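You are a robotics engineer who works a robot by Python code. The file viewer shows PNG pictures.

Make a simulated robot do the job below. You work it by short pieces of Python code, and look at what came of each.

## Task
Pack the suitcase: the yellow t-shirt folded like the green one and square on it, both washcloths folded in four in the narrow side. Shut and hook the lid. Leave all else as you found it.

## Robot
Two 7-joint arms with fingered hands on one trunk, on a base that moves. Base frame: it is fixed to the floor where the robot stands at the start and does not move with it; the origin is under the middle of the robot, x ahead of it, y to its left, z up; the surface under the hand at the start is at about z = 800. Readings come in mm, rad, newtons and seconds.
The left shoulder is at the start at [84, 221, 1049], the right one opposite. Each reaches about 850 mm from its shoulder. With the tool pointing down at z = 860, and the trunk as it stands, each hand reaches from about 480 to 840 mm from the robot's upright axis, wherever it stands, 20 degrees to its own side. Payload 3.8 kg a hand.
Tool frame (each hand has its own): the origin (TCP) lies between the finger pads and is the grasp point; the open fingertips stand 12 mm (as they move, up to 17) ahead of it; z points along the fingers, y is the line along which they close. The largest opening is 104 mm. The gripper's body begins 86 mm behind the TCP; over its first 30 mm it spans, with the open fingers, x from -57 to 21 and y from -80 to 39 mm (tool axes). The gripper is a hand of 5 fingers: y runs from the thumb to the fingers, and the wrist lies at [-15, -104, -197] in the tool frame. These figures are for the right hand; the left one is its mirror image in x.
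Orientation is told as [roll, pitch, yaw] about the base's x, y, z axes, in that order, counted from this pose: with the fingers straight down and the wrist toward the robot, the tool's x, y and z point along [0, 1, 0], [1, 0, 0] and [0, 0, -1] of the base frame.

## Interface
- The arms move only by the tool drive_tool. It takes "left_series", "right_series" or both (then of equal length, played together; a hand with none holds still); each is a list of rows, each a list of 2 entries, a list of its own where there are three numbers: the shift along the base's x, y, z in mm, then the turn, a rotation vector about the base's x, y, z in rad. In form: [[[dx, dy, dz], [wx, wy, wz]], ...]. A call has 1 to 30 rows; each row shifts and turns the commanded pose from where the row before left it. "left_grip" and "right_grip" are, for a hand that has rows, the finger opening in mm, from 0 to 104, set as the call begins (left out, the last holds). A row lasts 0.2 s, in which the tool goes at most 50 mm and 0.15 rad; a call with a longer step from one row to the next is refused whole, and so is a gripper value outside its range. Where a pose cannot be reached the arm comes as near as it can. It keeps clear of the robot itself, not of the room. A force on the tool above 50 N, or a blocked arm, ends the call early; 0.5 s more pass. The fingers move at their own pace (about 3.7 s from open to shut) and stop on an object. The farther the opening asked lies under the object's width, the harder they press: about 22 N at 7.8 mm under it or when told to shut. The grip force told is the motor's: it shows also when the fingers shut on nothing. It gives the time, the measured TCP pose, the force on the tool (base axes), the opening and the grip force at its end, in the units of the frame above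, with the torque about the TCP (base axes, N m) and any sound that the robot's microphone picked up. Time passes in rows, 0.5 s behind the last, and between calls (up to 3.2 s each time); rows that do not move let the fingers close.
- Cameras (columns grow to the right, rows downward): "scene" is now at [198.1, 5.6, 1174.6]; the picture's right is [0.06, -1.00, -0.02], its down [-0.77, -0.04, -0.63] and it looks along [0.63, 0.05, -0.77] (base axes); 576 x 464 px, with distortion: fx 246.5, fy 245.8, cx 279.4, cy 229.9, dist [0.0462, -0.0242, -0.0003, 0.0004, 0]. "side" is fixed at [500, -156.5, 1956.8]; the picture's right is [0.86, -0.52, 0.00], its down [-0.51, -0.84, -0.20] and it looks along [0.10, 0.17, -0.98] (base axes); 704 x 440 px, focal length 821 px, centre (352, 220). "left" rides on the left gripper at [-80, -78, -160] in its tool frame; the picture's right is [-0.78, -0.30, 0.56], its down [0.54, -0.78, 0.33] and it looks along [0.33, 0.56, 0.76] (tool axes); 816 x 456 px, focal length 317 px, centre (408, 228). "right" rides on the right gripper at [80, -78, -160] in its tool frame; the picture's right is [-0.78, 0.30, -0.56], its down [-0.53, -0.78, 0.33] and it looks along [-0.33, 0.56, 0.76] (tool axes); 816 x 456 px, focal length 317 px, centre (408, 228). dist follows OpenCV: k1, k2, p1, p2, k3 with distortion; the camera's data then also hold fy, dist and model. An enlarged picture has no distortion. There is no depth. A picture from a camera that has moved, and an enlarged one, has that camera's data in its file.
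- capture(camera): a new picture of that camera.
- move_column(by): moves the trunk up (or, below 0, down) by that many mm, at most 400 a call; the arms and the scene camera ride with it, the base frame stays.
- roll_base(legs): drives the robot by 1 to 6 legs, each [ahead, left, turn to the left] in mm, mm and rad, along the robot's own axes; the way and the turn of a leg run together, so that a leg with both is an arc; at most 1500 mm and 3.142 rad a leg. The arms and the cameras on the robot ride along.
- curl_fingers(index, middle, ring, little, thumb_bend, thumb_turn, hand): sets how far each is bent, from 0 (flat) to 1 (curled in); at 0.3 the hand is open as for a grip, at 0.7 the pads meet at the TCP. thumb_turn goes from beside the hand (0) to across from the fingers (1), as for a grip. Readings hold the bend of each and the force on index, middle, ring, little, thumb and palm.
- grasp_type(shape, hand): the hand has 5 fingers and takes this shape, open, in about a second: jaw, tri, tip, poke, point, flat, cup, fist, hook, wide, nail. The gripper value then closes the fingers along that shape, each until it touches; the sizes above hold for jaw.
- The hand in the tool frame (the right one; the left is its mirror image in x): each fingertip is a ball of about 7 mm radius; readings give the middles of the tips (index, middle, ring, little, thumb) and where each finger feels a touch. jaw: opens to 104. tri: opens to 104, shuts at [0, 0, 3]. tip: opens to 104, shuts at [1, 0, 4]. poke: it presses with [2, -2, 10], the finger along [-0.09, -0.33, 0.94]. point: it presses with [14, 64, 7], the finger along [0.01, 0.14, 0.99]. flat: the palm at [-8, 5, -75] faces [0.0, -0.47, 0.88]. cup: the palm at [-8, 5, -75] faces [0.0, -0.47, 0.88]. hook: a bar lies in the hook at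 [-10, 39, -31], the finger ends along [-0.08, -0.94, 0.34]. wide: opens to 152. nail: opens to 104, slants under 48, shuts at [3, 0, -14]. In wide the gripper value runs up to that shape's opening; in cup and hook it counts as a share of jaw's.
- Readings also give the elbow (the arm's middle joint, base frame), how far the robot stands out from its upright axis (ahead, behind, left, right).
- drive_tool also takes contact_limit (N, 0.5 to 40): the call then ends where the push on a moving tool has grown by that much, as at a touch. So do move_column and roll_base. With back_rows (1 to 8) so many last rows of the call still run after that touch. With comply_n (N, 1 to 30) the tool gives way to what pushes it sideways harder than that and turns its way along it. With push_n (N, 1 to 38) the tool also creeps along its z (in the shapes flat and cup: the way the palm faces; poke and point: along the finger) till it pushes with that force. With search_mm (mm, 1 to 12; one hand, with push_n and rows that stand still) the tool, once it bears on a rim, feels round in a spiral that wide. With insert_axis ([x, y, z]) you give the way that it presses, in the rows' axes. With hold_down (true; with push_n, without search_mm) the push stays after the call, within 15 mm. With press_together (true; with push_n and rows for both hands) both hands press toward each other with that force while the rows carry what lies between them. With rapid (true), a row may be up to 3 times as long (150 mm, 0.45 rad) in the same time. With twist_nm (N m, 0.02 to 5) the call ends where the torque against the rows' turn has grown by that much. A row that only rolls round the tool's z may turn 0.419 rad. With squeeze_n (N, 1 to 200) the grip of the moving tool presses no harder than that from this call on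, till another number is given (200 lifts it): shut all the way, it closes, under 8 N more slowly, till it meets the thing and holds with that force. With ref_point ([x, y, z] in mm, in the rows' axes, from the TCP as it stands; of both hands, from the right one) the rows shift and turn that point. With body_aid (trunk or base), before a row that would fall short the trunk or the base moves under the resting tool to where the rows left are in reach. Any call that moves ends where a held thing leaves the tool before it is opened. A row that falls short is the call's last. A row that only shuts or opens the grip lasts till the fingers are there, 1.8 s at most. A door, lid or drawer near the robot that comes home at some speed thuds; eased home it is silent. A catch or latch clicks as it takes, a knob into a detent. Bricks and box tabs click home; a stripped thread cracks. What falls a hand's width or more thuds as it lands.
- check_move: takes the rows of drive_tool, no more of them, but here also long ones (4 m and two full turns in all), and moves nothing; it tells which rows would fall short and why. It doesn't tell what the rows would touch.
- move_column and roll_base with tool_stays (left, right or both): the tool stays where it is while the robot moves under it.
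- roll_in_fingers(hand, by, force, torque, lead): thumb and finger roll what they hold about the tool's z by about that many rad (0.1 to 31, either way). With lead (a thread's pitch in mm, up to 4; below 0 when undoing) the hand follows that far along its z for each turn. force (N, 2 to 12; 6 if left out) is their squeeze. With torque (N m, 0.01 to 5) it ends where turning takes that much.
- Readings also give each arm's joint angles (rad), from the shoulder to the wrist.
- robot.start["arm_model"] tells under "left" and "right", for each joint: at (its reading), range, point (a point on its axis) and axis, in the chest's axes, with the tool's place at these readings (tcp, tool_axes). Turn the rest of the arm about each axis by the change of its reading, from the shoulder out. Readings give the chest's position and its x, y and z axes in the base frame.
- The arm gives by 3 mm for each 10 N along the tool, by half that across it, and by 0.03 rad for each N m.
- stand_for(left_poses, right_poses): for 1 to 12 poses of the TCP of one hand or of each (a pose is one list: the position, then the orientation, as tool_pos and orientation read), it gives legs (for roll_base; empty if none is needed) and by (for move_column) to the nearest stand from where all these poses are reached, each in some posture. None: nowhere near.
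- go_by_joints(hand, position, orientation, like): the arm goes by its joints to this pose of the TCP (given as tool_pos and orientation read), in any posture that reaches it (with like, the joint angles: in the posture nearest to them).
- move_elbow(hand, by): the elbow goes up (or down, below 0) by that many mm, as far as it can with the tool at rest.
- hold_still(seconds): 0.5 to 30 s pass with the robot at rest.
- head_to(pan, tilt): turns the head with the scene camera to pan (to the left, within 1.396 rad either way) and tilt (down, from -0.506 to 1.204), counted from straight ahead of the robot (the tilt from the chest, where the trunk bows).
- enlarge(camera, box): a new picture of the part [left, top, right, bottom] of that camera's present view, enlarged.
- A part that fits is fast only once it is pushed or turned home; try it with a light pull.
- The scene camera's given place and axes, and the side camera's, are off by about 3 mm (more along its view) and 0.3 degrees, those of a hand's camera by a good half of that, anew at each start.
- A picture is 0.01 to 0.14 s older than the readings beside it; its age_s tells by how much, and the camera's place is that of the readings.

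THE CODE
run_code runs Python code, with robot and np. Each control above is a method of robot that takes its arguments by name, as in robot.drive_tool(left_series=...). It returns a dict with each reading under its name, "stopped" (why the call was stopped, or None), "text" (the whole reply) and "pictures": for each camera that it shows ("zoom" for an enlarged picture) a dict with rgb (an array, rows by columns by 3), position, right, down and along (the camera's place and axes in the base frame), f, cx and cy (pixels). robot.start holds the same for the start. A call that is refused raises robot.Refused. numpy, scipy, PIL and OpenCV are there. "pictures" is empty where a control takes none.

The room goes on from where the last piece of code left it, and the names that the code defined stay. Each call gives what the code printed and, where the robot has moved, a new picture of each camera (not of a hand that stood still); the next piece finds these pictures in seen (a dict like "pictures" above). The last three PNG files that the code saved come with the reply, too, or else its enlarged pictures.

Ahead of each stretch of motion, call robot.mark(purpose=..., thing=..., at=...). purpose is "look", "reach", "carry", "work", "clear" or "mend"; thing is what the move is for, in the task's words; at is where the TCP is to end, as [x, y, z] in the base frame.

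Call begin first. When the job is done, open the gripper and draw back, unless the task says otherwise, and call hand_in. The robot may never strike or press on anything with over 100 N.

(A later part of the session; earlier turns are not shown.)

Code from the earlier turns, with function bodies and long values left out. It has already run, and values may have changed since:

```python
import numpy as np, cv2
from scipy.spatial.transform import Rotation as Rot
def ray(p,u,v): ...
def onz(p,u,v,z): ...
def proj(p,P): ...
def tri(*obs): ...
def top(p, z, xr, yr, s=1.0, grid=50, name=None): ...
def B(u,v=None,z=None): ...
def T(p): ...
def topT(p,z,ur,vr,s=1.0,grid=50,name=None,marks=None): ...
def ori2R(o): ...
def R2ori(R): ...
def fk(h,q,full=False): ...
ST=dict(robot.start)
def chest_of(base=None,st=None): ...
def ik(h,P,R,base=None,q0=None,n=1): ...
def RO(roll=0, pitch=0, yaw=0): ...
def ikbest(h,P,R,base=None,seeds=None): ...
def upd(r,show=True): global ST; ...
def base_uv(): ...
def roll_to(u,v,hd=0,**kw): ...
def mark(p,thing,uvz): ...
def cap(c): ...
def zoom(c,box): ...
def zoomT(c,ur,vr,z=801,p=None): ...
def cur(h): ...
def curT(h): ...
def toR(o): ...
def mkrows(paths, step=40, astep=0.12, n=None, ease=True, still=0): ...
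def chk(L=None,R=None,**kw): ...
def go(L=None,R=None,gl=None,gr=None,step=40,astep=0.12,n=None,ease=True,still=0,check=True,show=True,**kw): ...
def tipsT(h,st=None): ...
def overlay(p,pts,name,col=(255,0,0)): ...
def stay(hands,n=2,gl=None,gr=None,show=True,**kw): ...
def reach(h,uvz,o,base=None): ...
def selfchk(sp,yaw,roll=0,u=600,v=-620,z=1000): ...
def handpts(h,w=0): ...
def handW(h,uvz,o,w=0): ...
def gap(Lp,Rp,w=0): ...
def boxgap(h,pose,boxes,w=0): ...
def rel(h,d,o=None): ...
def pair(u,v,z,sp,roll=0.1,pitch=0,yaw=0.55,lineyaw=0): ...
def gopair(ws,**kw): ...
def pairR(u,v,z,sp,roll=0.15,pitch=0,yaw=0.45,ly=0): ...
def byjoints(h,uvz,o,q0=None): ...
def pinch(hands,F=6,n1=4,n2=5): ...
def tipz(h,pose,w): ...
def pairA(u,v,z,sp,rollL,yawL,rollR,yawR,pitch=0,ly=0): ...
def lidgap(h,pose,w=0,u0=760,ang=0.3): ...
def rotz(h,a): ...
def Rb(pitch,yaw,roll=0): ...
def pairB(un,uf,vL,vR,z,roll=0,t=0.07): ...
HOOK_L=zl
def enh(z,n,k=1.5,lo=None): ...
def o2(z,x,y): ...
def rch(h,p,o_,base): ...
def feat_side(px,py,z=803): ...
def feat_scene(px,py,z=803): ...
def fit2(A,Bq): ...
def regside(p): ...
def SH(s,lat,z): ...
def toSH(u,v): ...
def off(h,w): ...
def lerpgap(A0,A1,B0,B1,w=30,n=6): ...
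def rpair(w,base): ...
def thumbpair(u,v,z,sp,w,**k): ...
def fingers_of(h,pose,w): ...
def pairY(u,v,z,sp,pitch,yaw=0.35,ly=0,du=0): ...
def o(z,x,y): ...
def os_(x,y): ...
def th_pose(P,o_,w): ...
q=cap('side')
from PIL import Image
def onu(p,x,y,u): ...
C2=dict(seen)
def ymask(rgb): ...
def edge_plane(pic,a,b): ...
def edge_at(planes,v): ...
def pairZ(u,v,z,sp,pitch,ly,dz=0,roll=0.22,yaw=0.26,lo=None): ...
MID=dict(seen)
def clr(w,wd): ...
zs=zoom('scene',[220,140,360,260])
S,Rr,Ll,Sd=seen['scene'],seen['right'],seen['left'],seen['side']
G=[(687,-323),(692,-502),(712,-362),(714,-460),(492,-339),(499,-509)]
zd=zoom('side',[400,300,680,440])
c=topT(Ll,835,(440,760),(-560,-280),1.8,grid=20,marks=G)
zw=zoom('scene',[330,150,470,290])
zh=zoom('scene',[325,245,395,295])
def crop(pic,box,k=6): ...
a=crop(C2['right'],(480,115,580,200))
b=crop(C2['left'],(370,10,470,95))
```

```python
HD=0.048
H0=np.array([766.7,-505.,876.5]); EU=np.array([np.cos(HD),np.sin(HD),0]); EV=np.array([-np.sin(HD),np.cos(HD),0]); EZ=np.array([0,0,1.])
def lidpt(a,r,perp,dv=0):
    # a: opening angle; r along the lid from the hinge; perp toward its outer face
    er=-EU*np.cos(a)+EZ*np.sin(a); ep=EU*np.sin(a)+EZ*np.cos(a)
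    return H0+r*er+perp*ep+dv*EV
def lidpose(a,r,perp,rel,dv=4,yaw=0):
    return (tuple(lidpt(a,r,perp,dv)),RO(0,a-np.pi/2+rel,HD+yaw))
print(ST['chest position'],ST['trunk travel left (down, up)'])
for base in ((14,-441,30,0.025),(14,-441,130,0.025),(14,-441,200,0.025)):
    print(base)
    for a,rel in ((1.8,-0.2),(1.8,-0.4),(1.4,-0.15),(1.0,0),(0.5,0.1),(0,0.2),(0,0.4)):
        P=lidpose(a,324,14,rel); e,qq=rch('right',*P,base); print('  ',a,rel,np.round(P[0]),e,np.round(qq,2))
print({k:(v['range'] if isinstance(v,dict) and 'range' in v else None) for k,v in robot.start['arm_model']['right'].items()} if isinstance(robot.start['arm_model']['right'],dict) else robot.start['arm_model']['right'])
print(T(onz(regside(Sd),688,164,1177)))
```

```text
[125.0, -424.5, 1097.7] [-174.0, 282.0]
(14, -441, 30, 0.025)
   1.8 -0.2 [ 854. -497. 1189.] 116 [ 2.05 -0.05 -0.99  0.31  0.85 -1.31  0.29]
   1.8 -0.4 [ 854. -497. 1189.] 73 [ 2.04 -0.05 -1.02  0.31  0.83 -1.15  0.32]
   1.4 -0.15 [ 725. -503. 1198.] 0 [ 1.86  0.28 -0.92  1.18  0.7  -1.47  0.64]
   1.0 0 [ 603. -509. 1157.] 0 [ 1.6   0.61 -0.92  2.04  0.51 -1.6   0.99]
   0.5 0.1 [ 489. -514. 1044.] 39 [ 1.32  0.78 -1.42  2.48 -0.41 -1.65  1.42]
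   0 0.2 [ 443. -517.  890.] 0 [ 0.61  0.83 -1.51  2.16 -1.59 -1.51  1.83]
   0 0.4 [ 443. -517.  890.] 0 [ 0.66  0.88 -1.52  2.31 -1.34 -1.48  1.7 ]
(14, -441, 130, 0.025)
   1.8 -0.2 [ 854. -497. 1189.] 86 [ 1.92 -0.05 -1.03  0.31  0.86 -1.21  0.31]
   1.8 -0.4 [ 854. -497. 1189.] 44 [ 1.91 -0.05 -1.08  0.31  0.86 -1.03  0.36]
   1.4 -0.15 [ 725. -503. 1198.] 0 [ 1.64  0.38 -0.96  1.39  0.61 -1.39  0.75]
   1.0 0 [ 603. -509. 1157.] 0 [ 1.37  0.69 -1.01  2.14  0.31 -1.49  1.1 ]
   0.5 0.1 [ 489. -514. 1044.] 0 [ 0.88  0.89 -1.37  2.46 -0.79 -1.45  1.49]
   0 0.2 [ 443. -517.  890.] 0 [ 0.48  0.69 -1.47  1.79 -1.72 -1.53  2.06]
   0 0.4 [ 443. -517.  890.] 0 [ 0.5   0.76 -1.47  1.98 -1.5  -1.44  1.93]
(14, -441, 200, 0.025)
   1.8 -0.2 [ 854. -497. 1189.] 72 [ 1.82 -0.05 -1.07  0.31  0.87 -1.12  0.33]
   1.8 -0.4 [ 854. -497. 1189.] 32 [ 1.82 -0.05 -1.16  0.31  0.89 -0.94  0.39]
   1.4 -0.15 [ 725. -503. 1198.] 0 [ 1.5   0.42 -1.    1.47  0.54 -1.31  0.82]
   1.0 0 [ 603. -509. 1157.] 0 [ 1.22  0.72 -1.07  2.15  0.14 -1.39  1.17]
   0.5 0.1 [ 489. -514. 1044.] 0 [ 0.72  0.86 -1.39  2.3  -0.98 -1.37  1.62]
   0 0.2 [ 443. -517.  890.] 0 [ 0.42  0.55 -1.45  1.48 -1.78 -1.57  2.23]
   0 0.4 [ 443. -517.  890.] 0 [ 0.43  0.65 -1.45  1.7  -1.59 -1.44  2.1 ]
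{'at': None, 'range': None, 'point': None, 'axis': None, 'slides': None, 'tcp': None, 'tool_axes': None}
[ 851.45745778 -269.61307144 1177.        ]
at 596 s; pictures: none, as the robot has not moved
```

```python
arc=[(1.8,-0.32),(1.4,-0.2),(1.0,-0.05),(0.75,0.0),(0.5,0.05),(0.25,0.15),(0,0.25)]
for base in [(u_,v_,dz_,0.03) for u_ in (70,95,120) for v_ in (-441,-380) for dz_ in (130,200,270)]:
    res=[rch('right',*lidpose(a,324,14,rel),base) for a,rel in arc]
    print(base,[e for e,_ in res],[round(float(qq[3]),2) for _,qq in res])
print(robot.start['arm_model']['right']['range'])
P=[list(B(lidpose(a,324,14,rel)[0]))+list(R2ori(toR(lidpose(a,324,14,rel)[1]))) for a,rel in arc]
print(robot.stand_for(right_poses=[[float(x) for x in p_] for p_ in P])['text'])
```

```text
(70, -441, 130, 0.03) [2, 0, 0, 37, 23, 0, 0] [0.19, 1.71, 2.36, 2.48, 2.48, 2.31, 1.91]
(70, -441, 200, 0.03) [0, 0, 0, 8, 0, 0, 0] [0.58, 1.78, 2.36, 2.48, 2.38, 2.06, 1.61]
(70, -441, 270, 0.03) [0, 0, 0, 0, 0, 0, 0] [0.67, 1.79, 2.31, 2.36, 2.16, 1.79, 1.23]
(70, -380, 130, 0.03) [0, 0, 0, 66, 49, 0, 0] [0.53, 1.78, 2.44, 2.48, 2.48, 2.37, 1.96]
(70, -380, 200, 0.03) [0, 0, 0, 34, 0, 0, 0] [0.73, 1.84, 2.44, 2.48, 2.45, 2.12, 1.66]
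(70, -380, 270, 0.03) [0, 0, 0, 0, 0, 0, 0] [0.8, 1.86, 2.38, 2.43, 2.22, 1.84, 1.29]
(95, -441, 130, 0.03) [0, 0, 0, 58, 35, 0, 0] [0.71, 1.82, 2.44, 2.48, 2.48, 2.33, 1.93]
(95, -441, 200, 0.03) [0, 0, 0, 27, 0, 0, 0] [0.87, 1.88, 2.44, 2.48, 2.41, 2.09, 1.62]
(95, -441, 270, 0.03) [0, 0, 0, 0, 0, 0, 0] [0.93, 1.9, 2.38, 2.42, 2.19, 1.81, 1.25]
(95, -380, 130, 0.03) [0, 0, 12, 93, 61, 0, 0] [0.84, 1.88, 2.48, 2.48, 2.48, 2.4, 1.98]
(95, -380, 200, 0.03) [0, 0, 13, 56, 0, 0, 0] [0.97, 1.95, 2.48, 2.48, 2.48, 2.14, 1.68]
(95, -380, 270, 0.03) [0, 0, 0, 3, 0, 0, 0] [1.03, 1.96, 2.46, 2.48, 2.25, 1.86, 1.31]
(120, -441, 130, 0.03) [0, 0, 11, 77, 44, 0, 0] [0.95, 1.91, 2.48, 2.48, 2.48, 2.35, 1.94]
(120, -441, 200, 0.03) [0, 0, 12, 44, 0, 0, 0] [1.07, 1.98, 2.48, 2.48, 2.44, 2.1, 1.64]
(120, -441, 270, 0.03) [0, 0, 0, 0, 0, 0, 0] [1.12, 1.99, 2.46, 2.46, 2.21, 1.82, 1.26]
(120, -380, 130, 0.03) [0, 0, 38, 117, 71, 0, 0] [1.05, 1.98, 2.48, 2.48, 2.48, 2.41, 1.99]
(120, -380, 200, 0.03) [0, 0, 39, 75, 9, 0, 0] [1.16, 2.05, 2.48, 2.48, 2.48, 2.16, 1.69]
(120, -380, 270, 0.03) [0, 0, 16, 18, 0, 0, 0] [1.2, 2.06, 2.48, 2.48, 2.27, 1.88, 1.33]
[[-1.15192, 2.96706], [-0.40143, 2.56563], [-2.56563, 2.56563], [0.03491, 2.51327], [-2.86234, 2.86234], [-2.00713, 2.00713], [-3.00197, 3.00197]]
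legs: [[225.0, 375.0, 0.0]]
by: 0.0
at 596 s; pictures: scene, side
```

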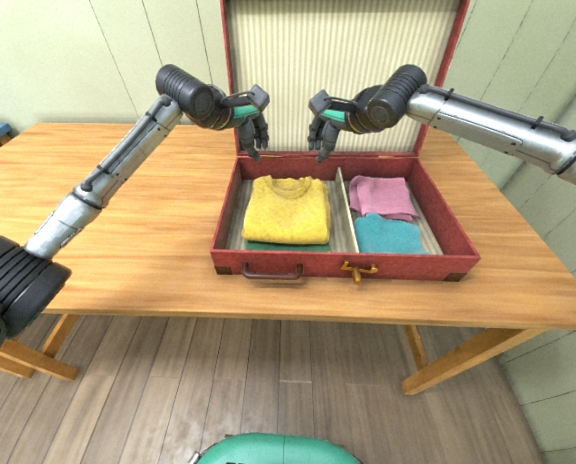

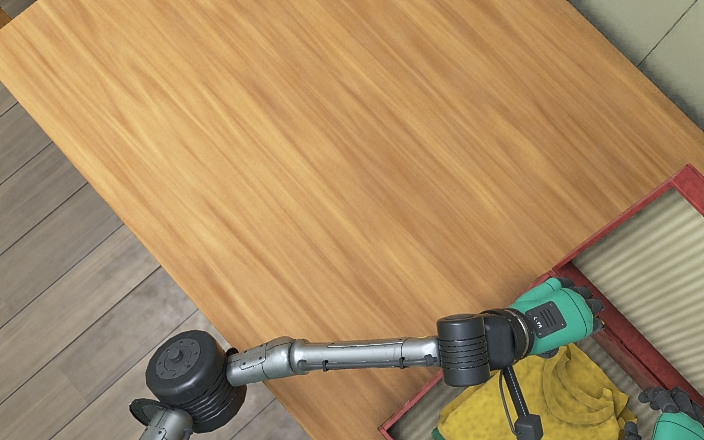

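```python
arc=[(1.8,-0.3),(1.6,-0.17),(1.4,-0.03),(1.2,0.1),(1.0,0.22),(0.75,0.28),(0.5,0.28),(0.25,0.28),(0,0.28)]
for base in [(u_,-441,dz_,0.025) for u_ in (84,94) for dz_ in (200,230,260)]:
    res=[rch('right',*lidpose(a,324,14,rel),base) for a,rel in arc]
    pre=rch('right',*lidpose(1.8,368,14,-0.3),base)
    hk=[rch('right',(430,-560,z_),RO(0,p_,HD),base)[0] for z_ in (850,880) for p_ in (-0.6,-1.2)]
    print(base,[e for e,_ in res],[round(float(qq[3]),2) for _,qq in res],'pre',pre[0],round(pre[1][3],2),hk)
print(ST['stands out'])
```

```text
(84, -441, 200, 0.025) [0, 0, 0, 0, 0, 22, 11, 0, 0] [0.7, 1.3, 1.69, 2.02, 2.3, 2.48, 2.48, 2.18, 1.65] pre 0 0.38 [0, 0, 0, 0]
(84, -441, 230, 0.025) [0, 0, 0, 0, 0, 11, 0, 0, 0] [0.74, 1.33, 1.71, 2.03, 2.3, 2.48, 2.44, 2.07, 1.5] pre 0 0.52 [0, 0, 0, 0]
(84, -441, 260, 0.025) [0, 0, 0, 0, 0, 0, 0, 0, 0] [0.77, 1.34, 1.73, 2.04, 2.29, 2.47, 2.35, 1.96, 1.34] pre 0 0.59 [0, 0, 0, 0]
(94, -441, 200, 0.025) [0, 0, 0, 0, 0, 31, 16, 0, 0] [0.81, 1.36, 1.74, 2.06, 2.33, 2.48, 2.48, 2.19, 1.65] pre 0 0.58 [0, 0, 0, 0]
(94, -441, 230, 0.025) [0, 0, 0, 0, 0, 20, 0, 0, 0] [0.85, 1.38, 1.76, 2.07, 2.33, 2.48, 2.45, 2.08, 1.51] pre 0 0.67 [0, 0, 0, 0]
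(94, -441, 260, 0.025) [0, 0, 0, 0, 0, 5, 0, 0, 0] [0.87, 1.4, 1.77, 2.08, 2.32, 2.48, 2.37, 1.97, 1.35] pre 0 0.72 [0, 0, 0, 0]
[740.0, 380.0, 410.0, 440.0]
at 596 s; pictures: none, as the robot has not moved
```

```python
for prof in ([(1.8,-0.3),(1.4,-0.1),(1.0,0.1),(0.75,0.2),(0.6,0.2),(0.4,0.2),(0,0.28)],[(1.8,-0.3),(1.4,-0.2),(1.0,-0.1),(0.75,-0.1),(0.6,-0.1),(0.4,0.0),(0,0.28)]):
  for base in [(u_,v_,dz_,0.025) for (u_,v_) in ((85,-441),(100,-500),(115,-550)) for dz_ in (240,285)]:
    res=[rch('right',*lidpose(a,324,14,rel),base) for a,rel in prof]
    pre=rch('right',*lidpose(1.8,360,14,-0.3),base)
    print(base,[e for e,_ in res],[round(float(qq[3]),2) for _,qq in res],'pre',pre[0],round(pre[1][3],2))
```

```text
(85, -441, 240, 0.025) [0, 0, 0, 7, 0, 0, 0] [0.76, 1.78, 2.35, 2.48, 2.46, 2.23, 1.45] pre 0 0.61
(85, -441, 285, 0.025) [0, 0, 0, 0, 0, 0, 0] [0.78, 1.78, 2.31, 2.42, 2.34, 2.08, 1.19] pre 0 0.67
(100, -500, 240, 0.025) [0, 0, 0, 0, 0, 0, 0] [0.73, 1.74, 2.28, 2.42, 2.37, 2.15, 1.36] pre 0 0.57
(100, -500, 285, 0.025) [0, 0, 0, 0, 0, 0, 0] [0.75, 1.75, 2.24, 2.34, 2.26, 2.0, 1.09] pre 0 0.64
(115, -550, 240, 0.025) [0, 0, 0, 0, 0, 0, 0] [0.67, 1.69, 2.2, 2.32, 2.27, 2.05, 1.26] pre 0 0.48
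(115, -550, 285, 0.025) [0, 0, 0, 0, 0, 0, 0] [0.7, 1.69, 2.17, 2.24, 2.16, 1.9, 0.96] pre 0 0.56
(85, -441, 240, 0.025) [0, 0, 0, 0, 0, 0, 0] [0.76, 1.85, 2.39, 2.42, 2.3, 2.08, 1.45] pre 0 0.61
(85, -441, 285, 0.025) [0, 0, 0, 0, 0, 0, 0] [0.78, 1.85, 2.33, 2.31, 2.15, 1.91, 1.19] pre 0 0.67
(100, -500, 240, 0.025) [0, 0, 0, 0, 0, 0, 0] [0.73, 1.81, 2.32, 2.34, 2.21, 2.0, 1.36] pre 0 0.57
(100, -500, 285, 0.025) [0, 0, 0, 0, 0, 0, 0] [0.75, 1.81, 2.26, 2.23, 2.07, 1.83, 1.09] pre 0 0.64
(115, -550, 240, 0.025) [0, 0, 0, 0, 0, 0, 0] [0.67, 1.76, 2.23, 2.24, 2.11, 1.9, 1.26] pre 0 0.48
(115, -550, 285, 0.025) [0, 0, 0, 0, 0, 0, 0] [0.7, 1.75, 2.18, 2.13, 1.98, 1.74, 0.96] pre 0 0.56
at 596 s; pictures: none, as the robot has not moved
```

```python
prof=[(1.8,-0.3),(1.6,-0.24),(1.4,-0.17),(1.2,-0.1),(1.0,-0.05),(0.8,-0.05),(0.6,-0.03),(0.4,0.03),(0.2,0.14),(0,0.26)]
sh=np.array([-86,59,-240.])
W=[(tuple(np.array(lidpose(1.8,365,14,-0.3)[0])+sh),lidpose(1.8,365,14,-0.3)[1])]+[(tuple(np.array(lidpose(a,324,14,rel)[0])+sh),lidpose(a,324,14,rel)[1]) for a,rel in prof]
chk(R=W,step=48,astep=0.145)
print(ST['right_joint angles'],ST['left_joint angles'])
```

```text
rows 17 right hand would fall short: row 15, 16, 17 (row 15: the arm would meet the robot's body; short by 47.0 mm and 0.07 rad; no clear posture reaches the last pose from here; it does with the base -71.0 mm ahead and 71.0 to the left; with body_aid the robot looks for a place from which the rows are in reach)
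[1.682, 0.613, -1.447, 1.478, 1.038, -0.81, 0.778] [1.192, 0.466, -0.726, 1.531, 0.71, -1.152, 0.494]
at 596 s; pictures: scene, side
```

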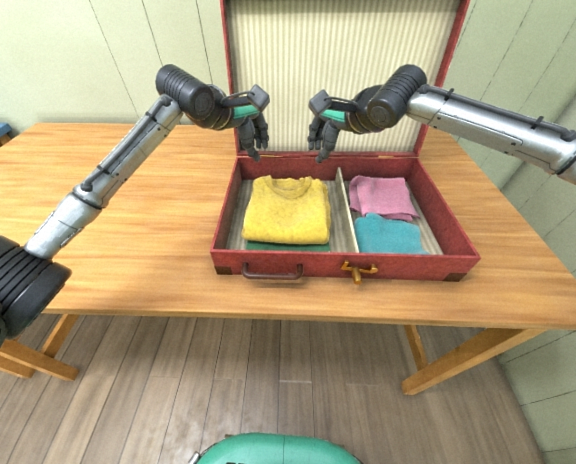

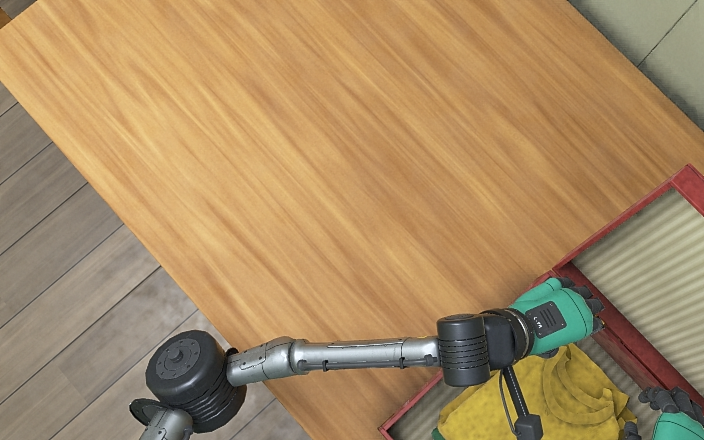

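```python
B0=np.array([*base_uv()[0],0.]); hd0=base_uv()[1]
def emu(pose,base):
    bu,bv,dz,hd=base; Rz=Rot.from_euler('z',hd0-hd).as_matrix()
    return (tuple(Rz@(np.array(pose[0])-[bu,bv,dz-30])+B0),Rz@toR(pose[1]))
def test(base,prof,h='right',pre=362,dv=4):
    W=[emu(lidpose(1.8,pre,14,prof[0][1],dv),base)]+[emu(lidpose(a,324,14,rel,dv),base) for a,rel in prof]
    rows=mkrows({h:W},48,0.145); t=robot.check_move(**rows)['text'].split('\n')[0]
    return len(rows[h+'_series']),t[:150]
prof=[(1.8,-0.38),(1.6,-0.28),(1.4,-0.19),(1.2,-0.1),(1.0,-0.05),(0.8,-0.05),(0.6,0.0),(0.4,0.08),(0.2,0.2),(0,0.34)]
for base in [(u_,v_,270,hd_) for u_,v_,hd_ in ((60,-441,0.025),(70,-441,0.025),(60,-400,0.025),(70,-380,0.025),(14,-441,0.25),(14,-441,0.35),(14,-441,0.45),(30,-441,0.3),(0,-480,0.45))]:
    print(base,test(base,prof))
```

```text
(60, -441, 270, 0.025) (25, "right hand would fall short: row 22, 23, 24, 25 (row 22: the arm would meet the robot's body; short by 25.0 mm and 0.035 rad; no clear posture reaches")
(70, -441, 270, 0.025) (24, "right hand would fall short: row 21, 22, 23, 24 (row 21: the arm would meet the robot's body; short by 28.0 mm and 0.035 rad; no clear posture reaches")
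(60, -400, 270, 0.025) (26, "right hand would fall short: row 23, 24, 25, 26 (row 23: the arm would meet the robot's body; short by 23.0 mm and 0.035 rad; no clear posture reaches")
(70, -380, 270, 0.025) (26, "right hand would fall short: row 23, 24, 25, 26 (row 23: the arm would meet the robot's body; short by 27.0 mm and 0.035 rad; no clear posture reaches")
Traceback (most recent call last):
  File "code231", line 12, in <module>
    print(base,test(base,prof))
               ~~~~^^^^^^^^^^^
  File "code231", line 8, in test
    rows=mkrows({h:W},48,0.145); t=robot.check_move(**rows)['text'].split('\n')[0]
                                   ~~~~~~~~~~~~~~~~^^^^^^^^
Refused: the rows must be a list of 1 to 30 entries
at 596 s; pictures: scene, side
```

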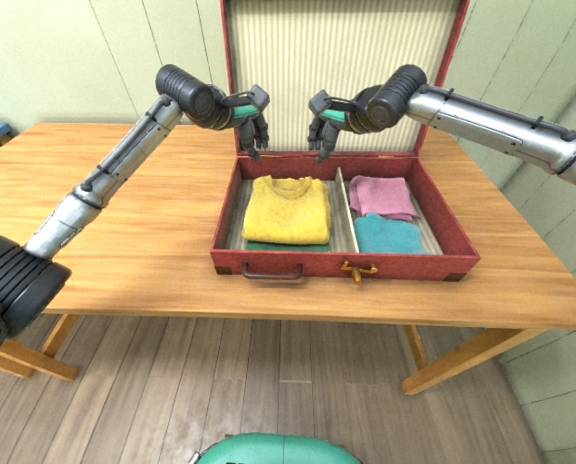

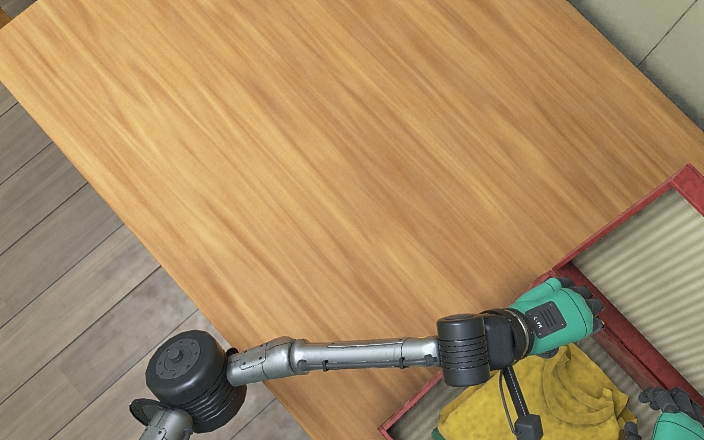

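```python
def longrows(h,W):
    p,R=cur(h); rows=[]
    for P,o in W:
        P=B(P); o=toR(o); rows.append([(P-p).round(1).tolist(),Rot.from_matrix(o@R.T).as_rotvec().round(4).tolist()]); p,R=P,o
    return rows
def test2(base,W,h='right'):
    t=robot.check_move(**{h+'_series':longrows(h,[emu(w,base) for w in W])})['text'].split('\n')[0]
    return t[:170]
Wend=[lidpose(a,324,14,rel) for a,rel in ((0.25,0.2),(0.1,0.28),(0,0.34))]
for base in [(14,-441,30,0.025),(60,-441,30,0.025),(85,-441,30,0.025),(60,-441,150,0.025),(60,-441,270,0.025),(14,-441,270,0.025),(30,-441,270,0.025),(14,-441,270,0.3),(14,-441,150,0.3)]:
    print(base,test2(base,[((560,-520,930),RO(0,-0.7,HD))]+Wend[1:]))
```

```text
(14, -441, 30, 0.025) every row is in reach
(60, -441, 30, 0.025) right hand would fall short: row 2, 3 (row 2: joint 4 at its end (1 is at the shoulder); short by 102.0 mm and 0.436 rad; another posture of the arm reaches the last pose
(85, -441, 30, 0.025) right hand would fall short: row 1, 2, 3 (row 1: joint 4 at its end (1 is at the shoulder); short by 13.0 mm and 0.035 rad; another posture of the arm reaches the last po
(60, -441, 150, 0.025) right hand would fall short: row 3 (row 3: the arm would meet the robot's body; short by 16.0 mm and 0.017 rad; the last pose is in reach with the trunk moved by -50.0 mm
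(60, -441, 270, 0.025) right hand would fall short: row 2, 3 (row 2: the arm would meet the robot's body; short by 49.0 mm and 0.209 rad; no clear posture reaches the last pose from here; it do
(14, -441, 270, 0.025) every row is in reach
(30, -441, 270, 0.025) right hand would fall short: row 2, 3 (row 2: the arm would meet the robot's body; short by 23.0 mm and 0.105 rad; no clear posture reaches the last pose from here; it do
(14, -441, 270, 0.3) right hand would fall short: row 2, 3 (row 2: the arm would meet the robot's body; short by 26.0 mm and 0.105 rad; no clear posture reaches the last pose from here; it do
(14, -441, 150, 0.3) every row is in reach
at 596 s; pictures: scene, side
```

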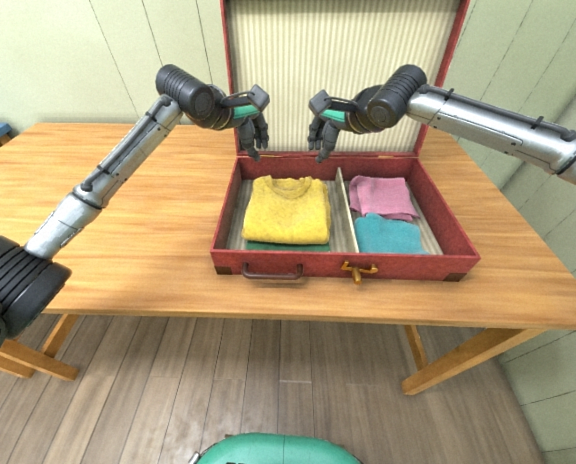

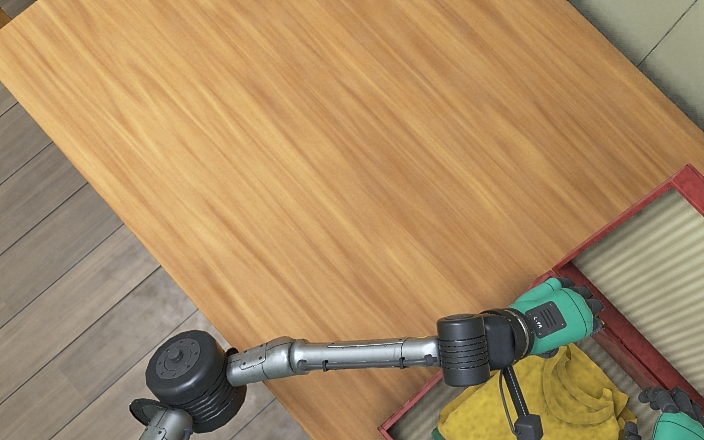

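```python
prof=[(1.8,-0.28),(1.6,-0.2),(1.4,-0.12),(1.25,-0.05),(1.0,0.0),(0.8,0.03),(0.6,0.08),(0.4,0.14),(0.2,0.2),(0,0.28)]
b1=(104,-441,160,0.025); b2=(-16,-441,160,0.025)
print([ (rch('right',*lidpose(a,324,14,rel),b1)[0],round(float(rch('right',*lidpose(a,324,14,rel),b1)[1][3]),2)) for a,rel in prof[:4]], rch('right',*lidpose(1.8,372,14,-0.28),b1))
print([ (rch('right',*lidpose(a,324,14,rel),b2)[0],round(float(rch('right',*lidpose(a,324,14,rel),b2)[1][3]),2)) for a,rel in prof[2:]])
print(test2(b1,[lidpose(1.8,372,14,-0.28)]+[lidpose(a,324,14,rel) for a,rel in prof[:4]]))
print(test2(b2,[lidpose(a,324,14,rel) for a,rel in prof[3:]]))
Lp=((490,-150,1030),RO(0,-0.8,-0.75))
print(rch('left',*Lp,(14,-441,160,0.025)))
hw=handW('left',*Lp,26); print('left hand v min',(hw[:,1]-hw[:,3]).min(),'z min',(hw[:,2]-hw[:,3]).min())
print(lidpose(1.8,372,14,-0.28)[0])
```

```text
[(0, 0.79), (0, 1.4), (0, 1.82), (0, 2.07)] (0, array([ 1.93881215, -0.02141764, -0.95372322,  0.44971315,  0.81365303,
       -1.32037248,  0.37051026]))
[(0, 1.23), (0, 1.58), (0, 2.04), (0, 2.28), (0, 2.35), (0, 2.26), (0, 2.03), (0, 1.7)]
right hand would fall short: row 1 (row 1: the arm is stretched; short by 6.0 mm and 0.017 rad; another posture of the arm reaches the last pose; with body_aid the robot 
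every row is in reach
(0, array([ 0.86647516,  1.71042581, -1.21487826,  2.01649272,  0.61132861,
        0.56278084,  0.67550563]))
left hand v min -173.34409002761348 z min 1005.5627580539681
(np.float64(864.5480691767873), np.float64(-496.2950698530836), np.float64(1235.5904893609854))
at 596 s; pictures: scene, side
```

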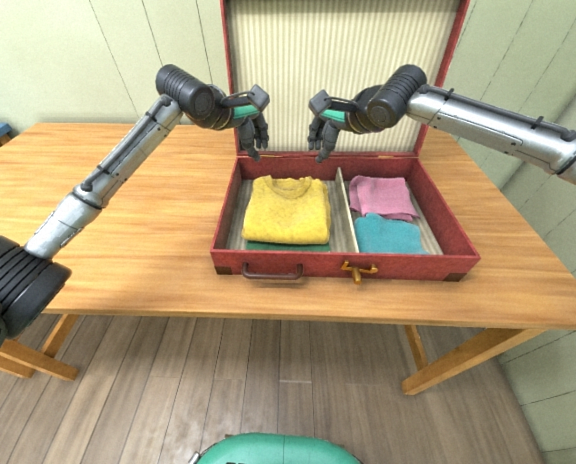

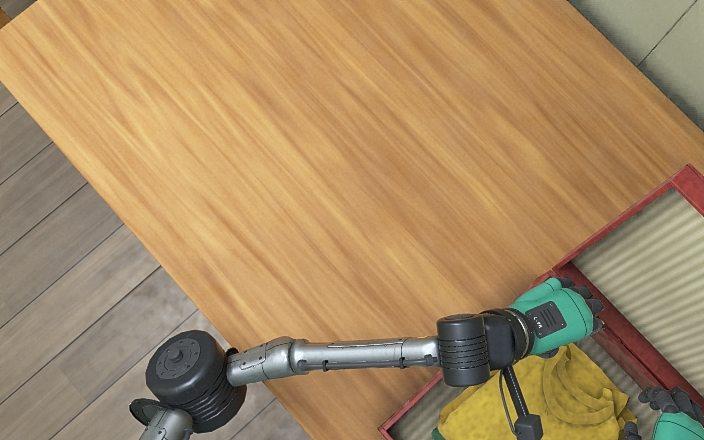

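```python
mark('reach','lid tab',(852,-498,1189))
r=upd(robot.move_column(by=170))
Lp=((490,-160,1040),RO(0,-0.8,-0.7))
r=go(L=[((620,-270,1085),RO(0,-0.5,-0.45)),Lp],R=[((728,-490,1180),RO(0,-0.18,0.14)),((756,-499,1230),RO(0,-0.15,HD))],gr=36,step=36)
print(T(ST['left_elbow']),T(ST['right_elbow']),ST['right_joint angles'])
```

```text
t=599.0 stop=None
  l uvz=[ 699.4 -346.1 1093.6] ori=[-0.16 -0.24 -0.21] F=[ 0.  -0.3 -0.4] w=25.2 ff=0.1
  r uvz=[ 706.4 -476.  1093.1] ori=[ 0.17 -0.25  0.31] F=[0.3 0.6 0.3] w=26.0 ff=0.1
t=601.3 stop=None
  l uvz=[ 489.  -160.5 1041.7] ori=[-0.  -0.8 -0.7] F=[-0.3 -0.  -0.2] w=25.2 ff=0.1
  r uvz=[ 754.6 -499.1 1231.2] ori=[-0.   -0.16  0.05] F=[-0.1  0.9  0.4] w=36.5 ff=0.1
  | left joints allow a turn about the tool's z of: [2.618, -0.349]
  | right joints allow a turn about the tool's z of: [0.175, -0.349]
[   7.92129312  -16.76493708 1061.        ] [ 326.69422731 -628.79861787 1310.9       ] [1.677, -0.014, -0.901, 0.476, 0.693, -1.178, 0.38]
at 601 s; pictures: scene, right, left, side
```

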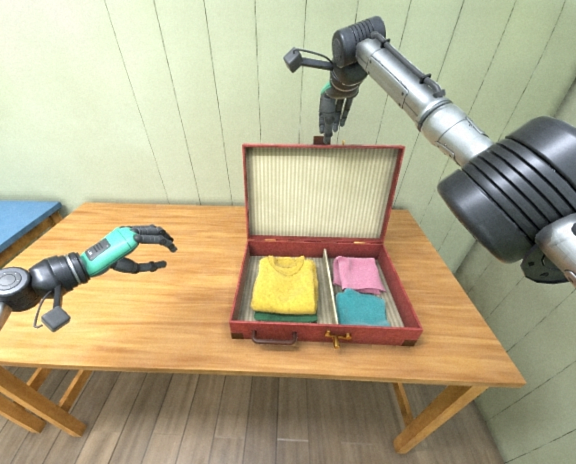

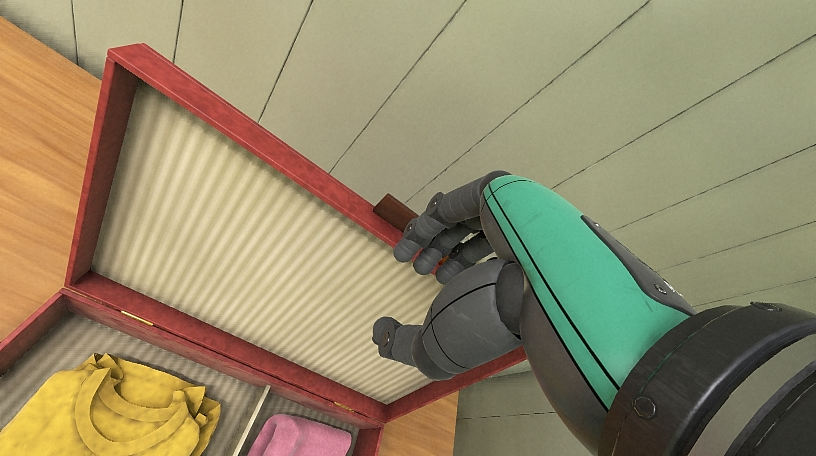

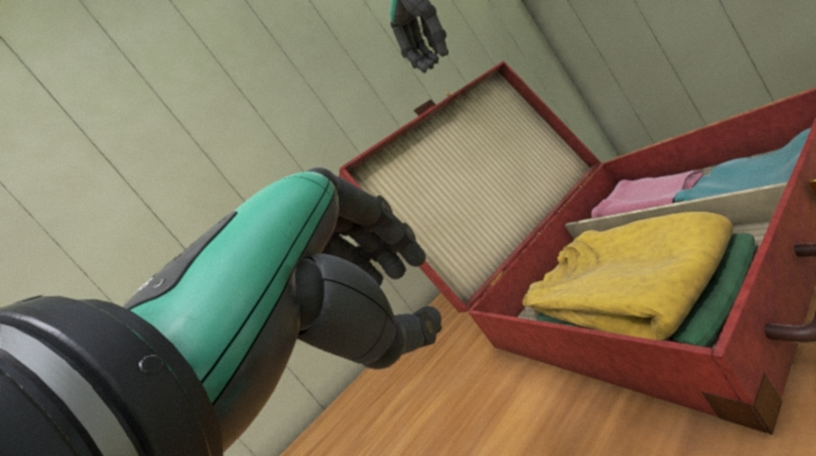

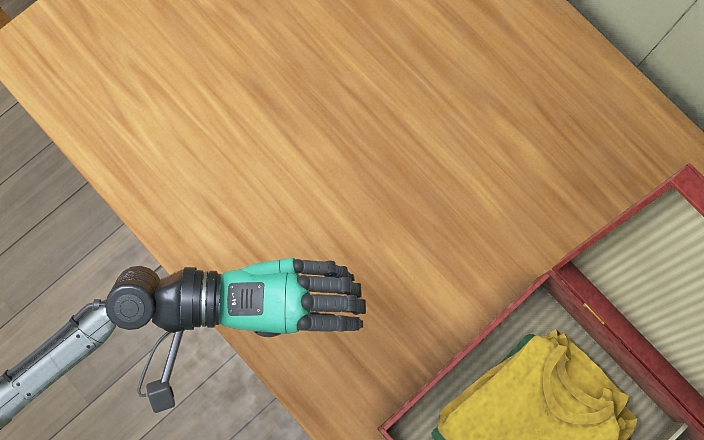

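```python
PRE=dict(seen)
zr=zoom('right',[330,160,470,280]); zl=zoom('left',[380,40,520,130]); zs=zoom('scene',[285,110,375,170]); zd=zoom('side',[400,300,680,440])
Image.fromarray(zr['rgb']).save('t1.png'); Image.fromarray(np.vstack([zl['rgb'],np.pad(zs['rgb'],((0,0),(0,240),(0,0)))])).save('t2.png')
a=topT(regside(zd),838,(440,760),(-560,-260),2.2,grid=20); b=topT(regside(q),818,(440,760),(-560,-260),2.2,grid=20)
Image.fromarray(np.hstack([a,(a*0.5+b*0.5).astype(np.uint8)])).save('t3.png')
```

```text
at 601 s; pictures: t1.png, t2.png, t3.png
```

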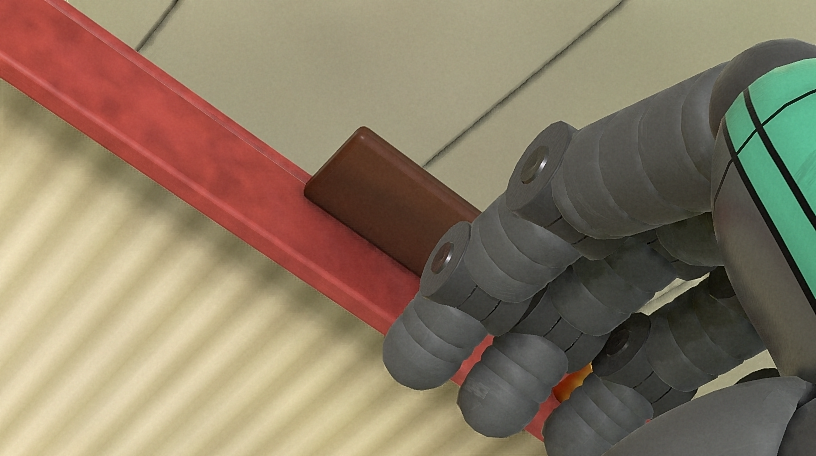

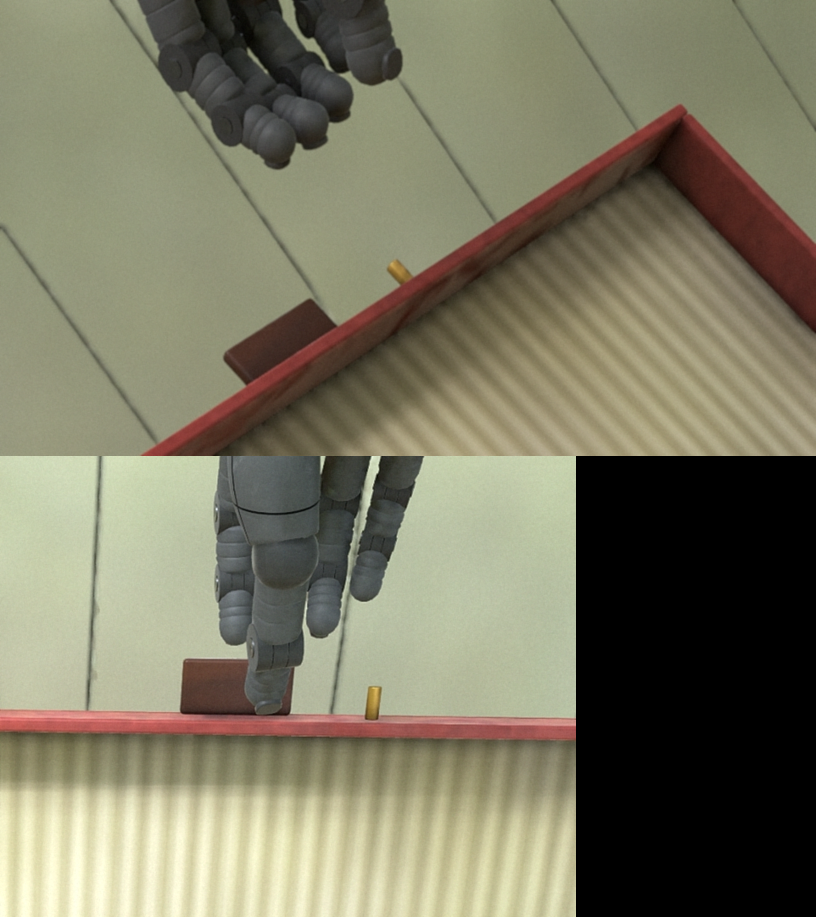

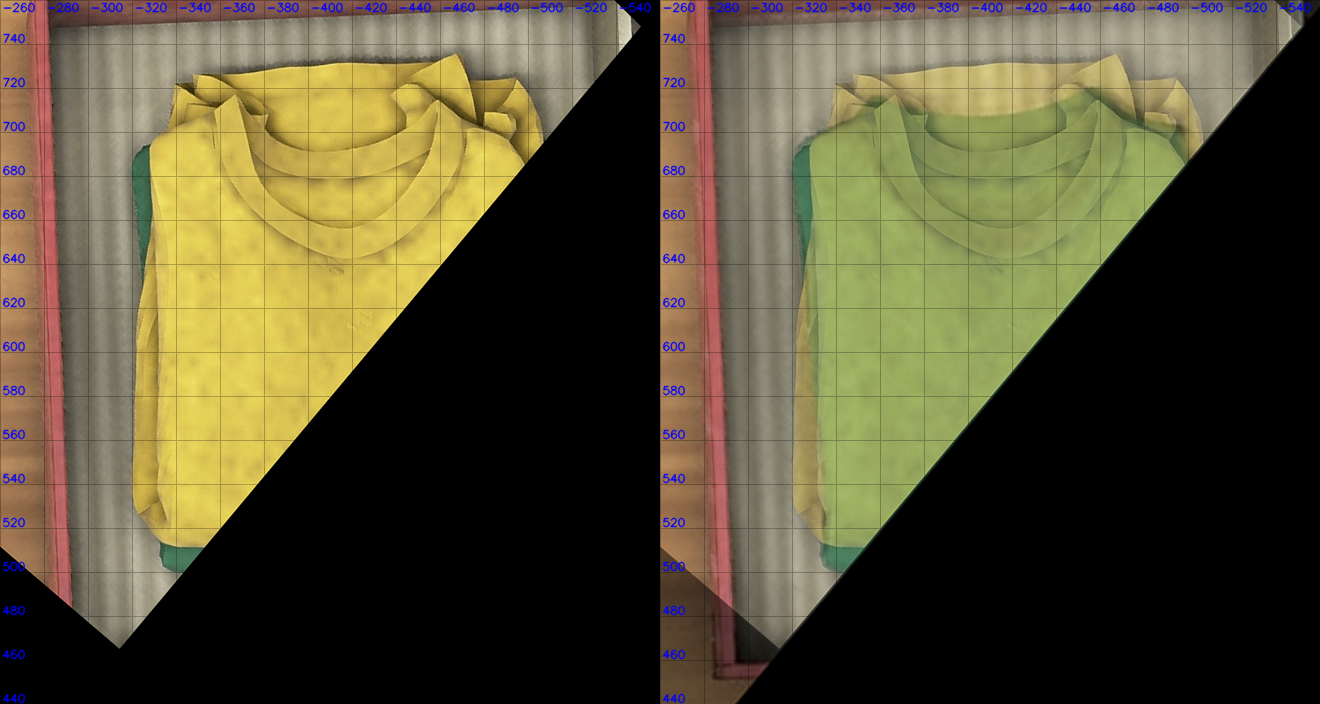

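```python
S,Rr,Ll=PRE['scene'],PRE['right'],PRE['left']
def tp(nm,*obs):
    P,e=tri(*obs); P=T(P); d=P-H0; print(nm,P.round(1),e,'| dv %.1f'%(d@EV),'eu,ez %.1f %.1f'%(d@EU,d[2])); return P
tp('tab tip L',(zr,362,131),(zl,227,355),(zs,184,660-456)); tp(' r+l',(zr,362,131),(zl,227,355)); tp(' r+s',(zr,362,131),(zs,184,204)); tp(' r+r',(zr,362,131),(C2['right'],508,130.5))
tp('tab tip R',(zl,312,299),(zs,293,205),(C2['right'],535.5,153))
tp('tab root L',(zr,305,195),(zs,181,256))
tp('pin tip',(zl,393,263),(zs,375,231),(C2['right'],553,175))
tp('rim TL',(Rr,108,52),(S,243,146),(C2['right'],375,44))
tp('rim TR',(zl,683,106),(S,404,147))
tp('hinge L a',(Rr,122,312),(MID['right'],376,93),(MID['left'],337,169)); tp('hinge L b',(Rr,152,324),(MID['right'],402,114),(MID['left'],365,149))
tp('hinge R a',(Rr,335,403),(C2['right'],441,379)); tp('hinge R b',(Rr,353,410),(C2['right'],459,393))
print(T(onz(Rr,335,403,877)),T(onz(Rr,353,410,877)),T(onz(Rr,122,312,877)),T(onz(Rr,152,324,877)))
```

```text
tab tip L [ 855.1 -474.  1194.2] [3.4, 2.2, 4.5] | dv 26.7 eu,ez 89.8 317.7
 r+l [ 857.8 -477.6 1192.8] [0.4, 0.4] | dv 23.0 eu,ez 92.3 316.3
 r+s [ 849.4 -472.7 1198.4] [3.5, 3.5] | dv 28.3 eu,ez 84.2 321.9
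 r+r [ 855.2 -478.2 1194.9] [0.9, 0.9] | dv 22.5 eu,ez 89.7 318.4
tab tip R [ 857.1 -523.1 1194.2] [1.8, 4.7, 3.8] | dv -22.4 eu,ez 89.4 317.7
tab root L [ 843.6 -473.  1177.1] [3.5, 3.5] | dv 28.3 eu,ez 78.3 300.6
pin tip [ 848.3 -558.9 1186.7] [1.4, 4.0, 3.5] | dv -57.7 eu,ez 78.9 310.2
rim TL [ 821.2 -272.1 1174.8] [0.8, 4.8, 5.3] | dv 230.0 eu,ez 65.6 298.3
rim TR [ 838.5 -723.  1172.7] [2.4, 2.4] | dv -221.2 eu,ez 61.3 296.2
hinge L a [ 754.6 -338.8  880.4] [2.8, 2.4, 0.6] | dv 166.6 eu,ez -4.1 3.9
hinge L b [ 756.5 -371.7  879.3] [2.2, 2.1, 1.6] | dv 133.6 eu,ez -3.8 2.8
hinge R a [ 766.9 -635.1  876.6] [0.1, 0.1] | dv -130.0 eu,ez -6.1 0.1
hinge R b [ 769.3 -668.9  875.5] [0.9, 0.9] | dv -163.8 eu,ez -5.3 -1.0
[ 766.7957223  -634.87084909  877.        ] [ 768.99387173 -667.12791932  877.        ] [ 754.36361287 -335.54341365  877.        ] [ 756.57853969 -369.34108004  877.        ]
at 601 s; pictures: none, as the robot has not moved
```

```python
r=upd(robot.roll_base(legs=[[100,0,0]])); print(base_uv())
zr=zoom('right',[310,190,470,370]); zl=zoom('left',[330,0,520,130]); zs=zoom('scene',[280,110,390,190])
```

```text
t=603.2 stop=None
  l uvz=[ 589.8 -157.9 1041.1] ori=[-0.  -0.8 -0.7] F=[-0.2 -0.4 -0.6] w=25.2 ff=0.0
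  r uvz=[ 855.7 -496.4 1230.8] ori=[-0.   -0.15  0.05] F=[0.  0.6 0.2] w=36.5 ff=0.1
(array([ 111.1, -440.4]), 0.021)
at 603 s; pictures: scene, right, left, side, 896_zoom.png, 897_zoom.png, 898_zoom.png
```

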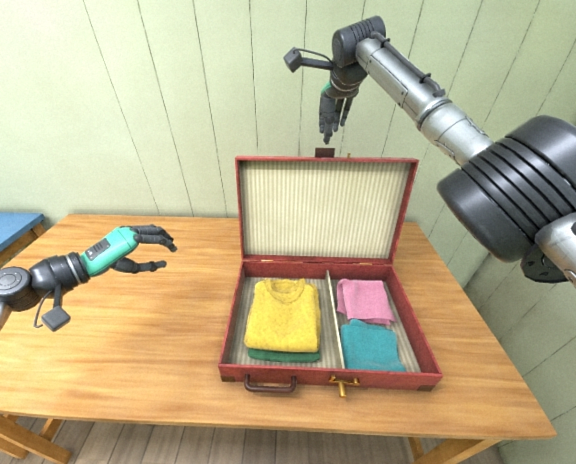

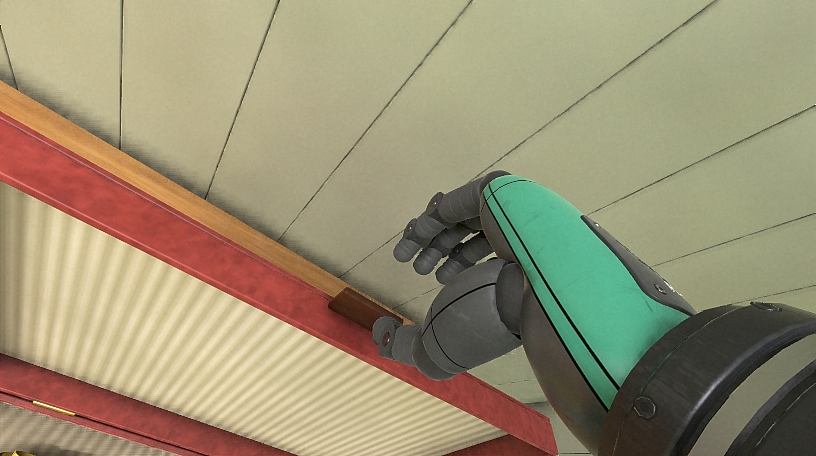

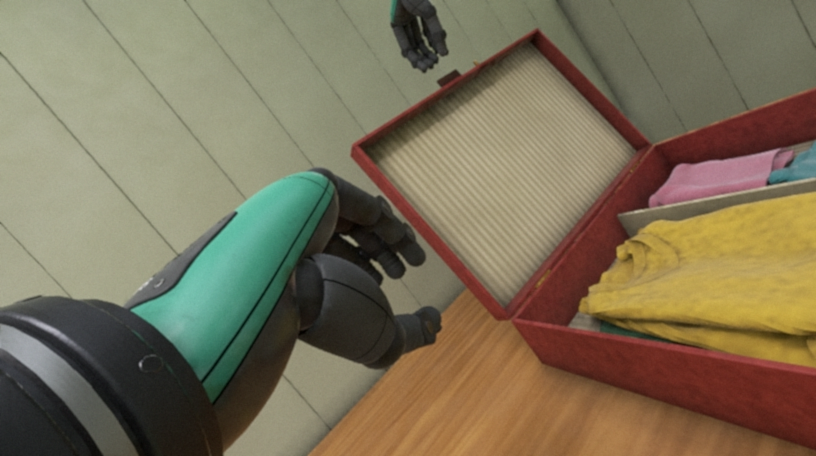

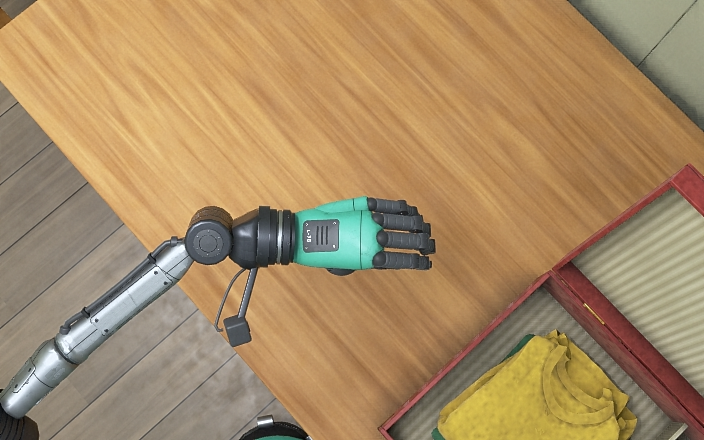

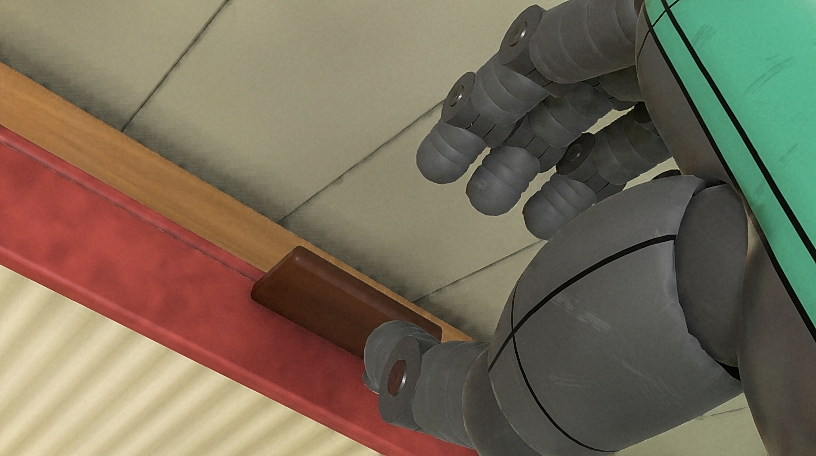

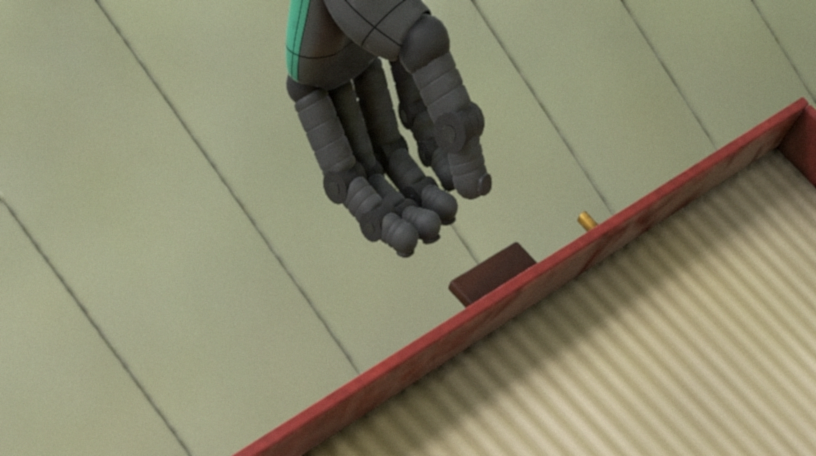

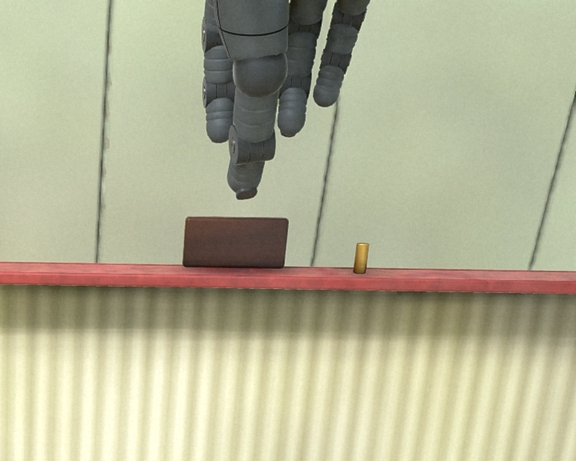

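```python
tp('tab tip L',(zr,300,250),(zl,452,286),(zs,187,218)); tp(' r+l',(zr,300,250),(zl,452,286)); tp(' r+s',(zr,300,250),(zs,187,218)); tp(' l+s',(zl,452,286),(zs,187,218))
tp('tab tip R',(zr,441,331),(zl,517,243),(zs,288,219))
tp('tab root L',(zr,252,297),(zs,184,266))
tp('index',(zr,438,163),(zl,403,238),(zs,219,129)); tp('middle',(zr,489,193),(zl,425,224))
tp('thumb',(zr,385,345),(zl,472,180),(zs,243,180))
print(tipsT('right').round(1))
```

```text
tab tip L [ 856.1 -473.9 1194.2] [3.1, 2.5, 4.5] | dv 26.7 eu,ez 90.8 317.7
 r+l [ 857.8 -477.6 1192.8] [0.1, 0.1] | dv 23.0 eu,ez 92.3 316.3
 r+s [ 854.2 -472.6 1197.2] [3.5, 3.5] | dv 28.1 eu,ez 89.0 320.7
 l+s [ 853.  -471.1 1193.9] [3.0, 3.0] | dv 29.7 eu,ez 87.8 317.4
tab tip R [ 857.5 -521.8 1194.9] [2.3, 2.5, 3.4] | dv -21.2 eu,ez 89.9 318.4
tab root L [ 847.3 -472.8 1175.6] [3.4, 3.4] | dv 28.3 eu,ez 82.0 299.1
index [ 877.6 -485.8 1230.7] [3.5, 1.6, 3.5] | dv 13.8 eu,ez 111.7 354.2
middle [ 880.6 -505.6 1230.3] [1.3, 1.3] | dv -6.1 eu,ez 113.7 353.8
thumb [ 830.1 -494.7 1222.4] [1.6, 2.6, 2.7] | dv 7.3 eu,ez 63.8 345.9
[[ 880.4 -489.2 1230.1]
 [ 881.7 -506.3 1231. ]
 [ 882.9 -523.6 1233.4]
 [ 882.7 -536.5 1246.2]
 [ 830.7 -498.5 1224.2]]
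at 603 s; pictures: none, as the robot has not moved
```

```python
r=go(R=[((857,-495,1187.5),RO(0,-0.03,0.045))],gr=24,step=12,contact_limit=3)
zr=zoom('right',[330,210,490,370]); zl=zoom('left',[380,20,520,120]); zs=zoom('scene',[290,120,370,180])
```

```text
Traceback (most recent call last):
  File "code239", line 2, in <module>
    r=go(R=[((857,-495,1187.5),RO(0,-0.03,0.045))],gr=24,step=12,contact_limit=3)
  File "code12", line 39, in go
    if 'every row is in reach' not in t: raise RuntimeError(t)
                                         ^^^^^^^^^^^^^^^^^^^^^
RuntimeError: right hand would fall short: row 3, 4 (row 3: the arm is stretched; short by 8.0 mm and 0.017 rad; no clear posture reaches the last pose from here; it does with the base 100.0 mm ahead and 0.0 to the left; it does with the tool turned by [0.454, -0.279, 0.017] rad about the base axes; with body_aid the robot looks for a place from which the rows are in reach)
right fingertips at the last pose, as now bent (base frame): [[956.0, -316.0, 1185.0], [960.0, -332.0, 1185.0], [964.0, -349.0, 1188.0], [968.0, -362.0, 1201.0], [908.0, -333.0, 1184.0]]
at 603 s; pictures: scene, side
```

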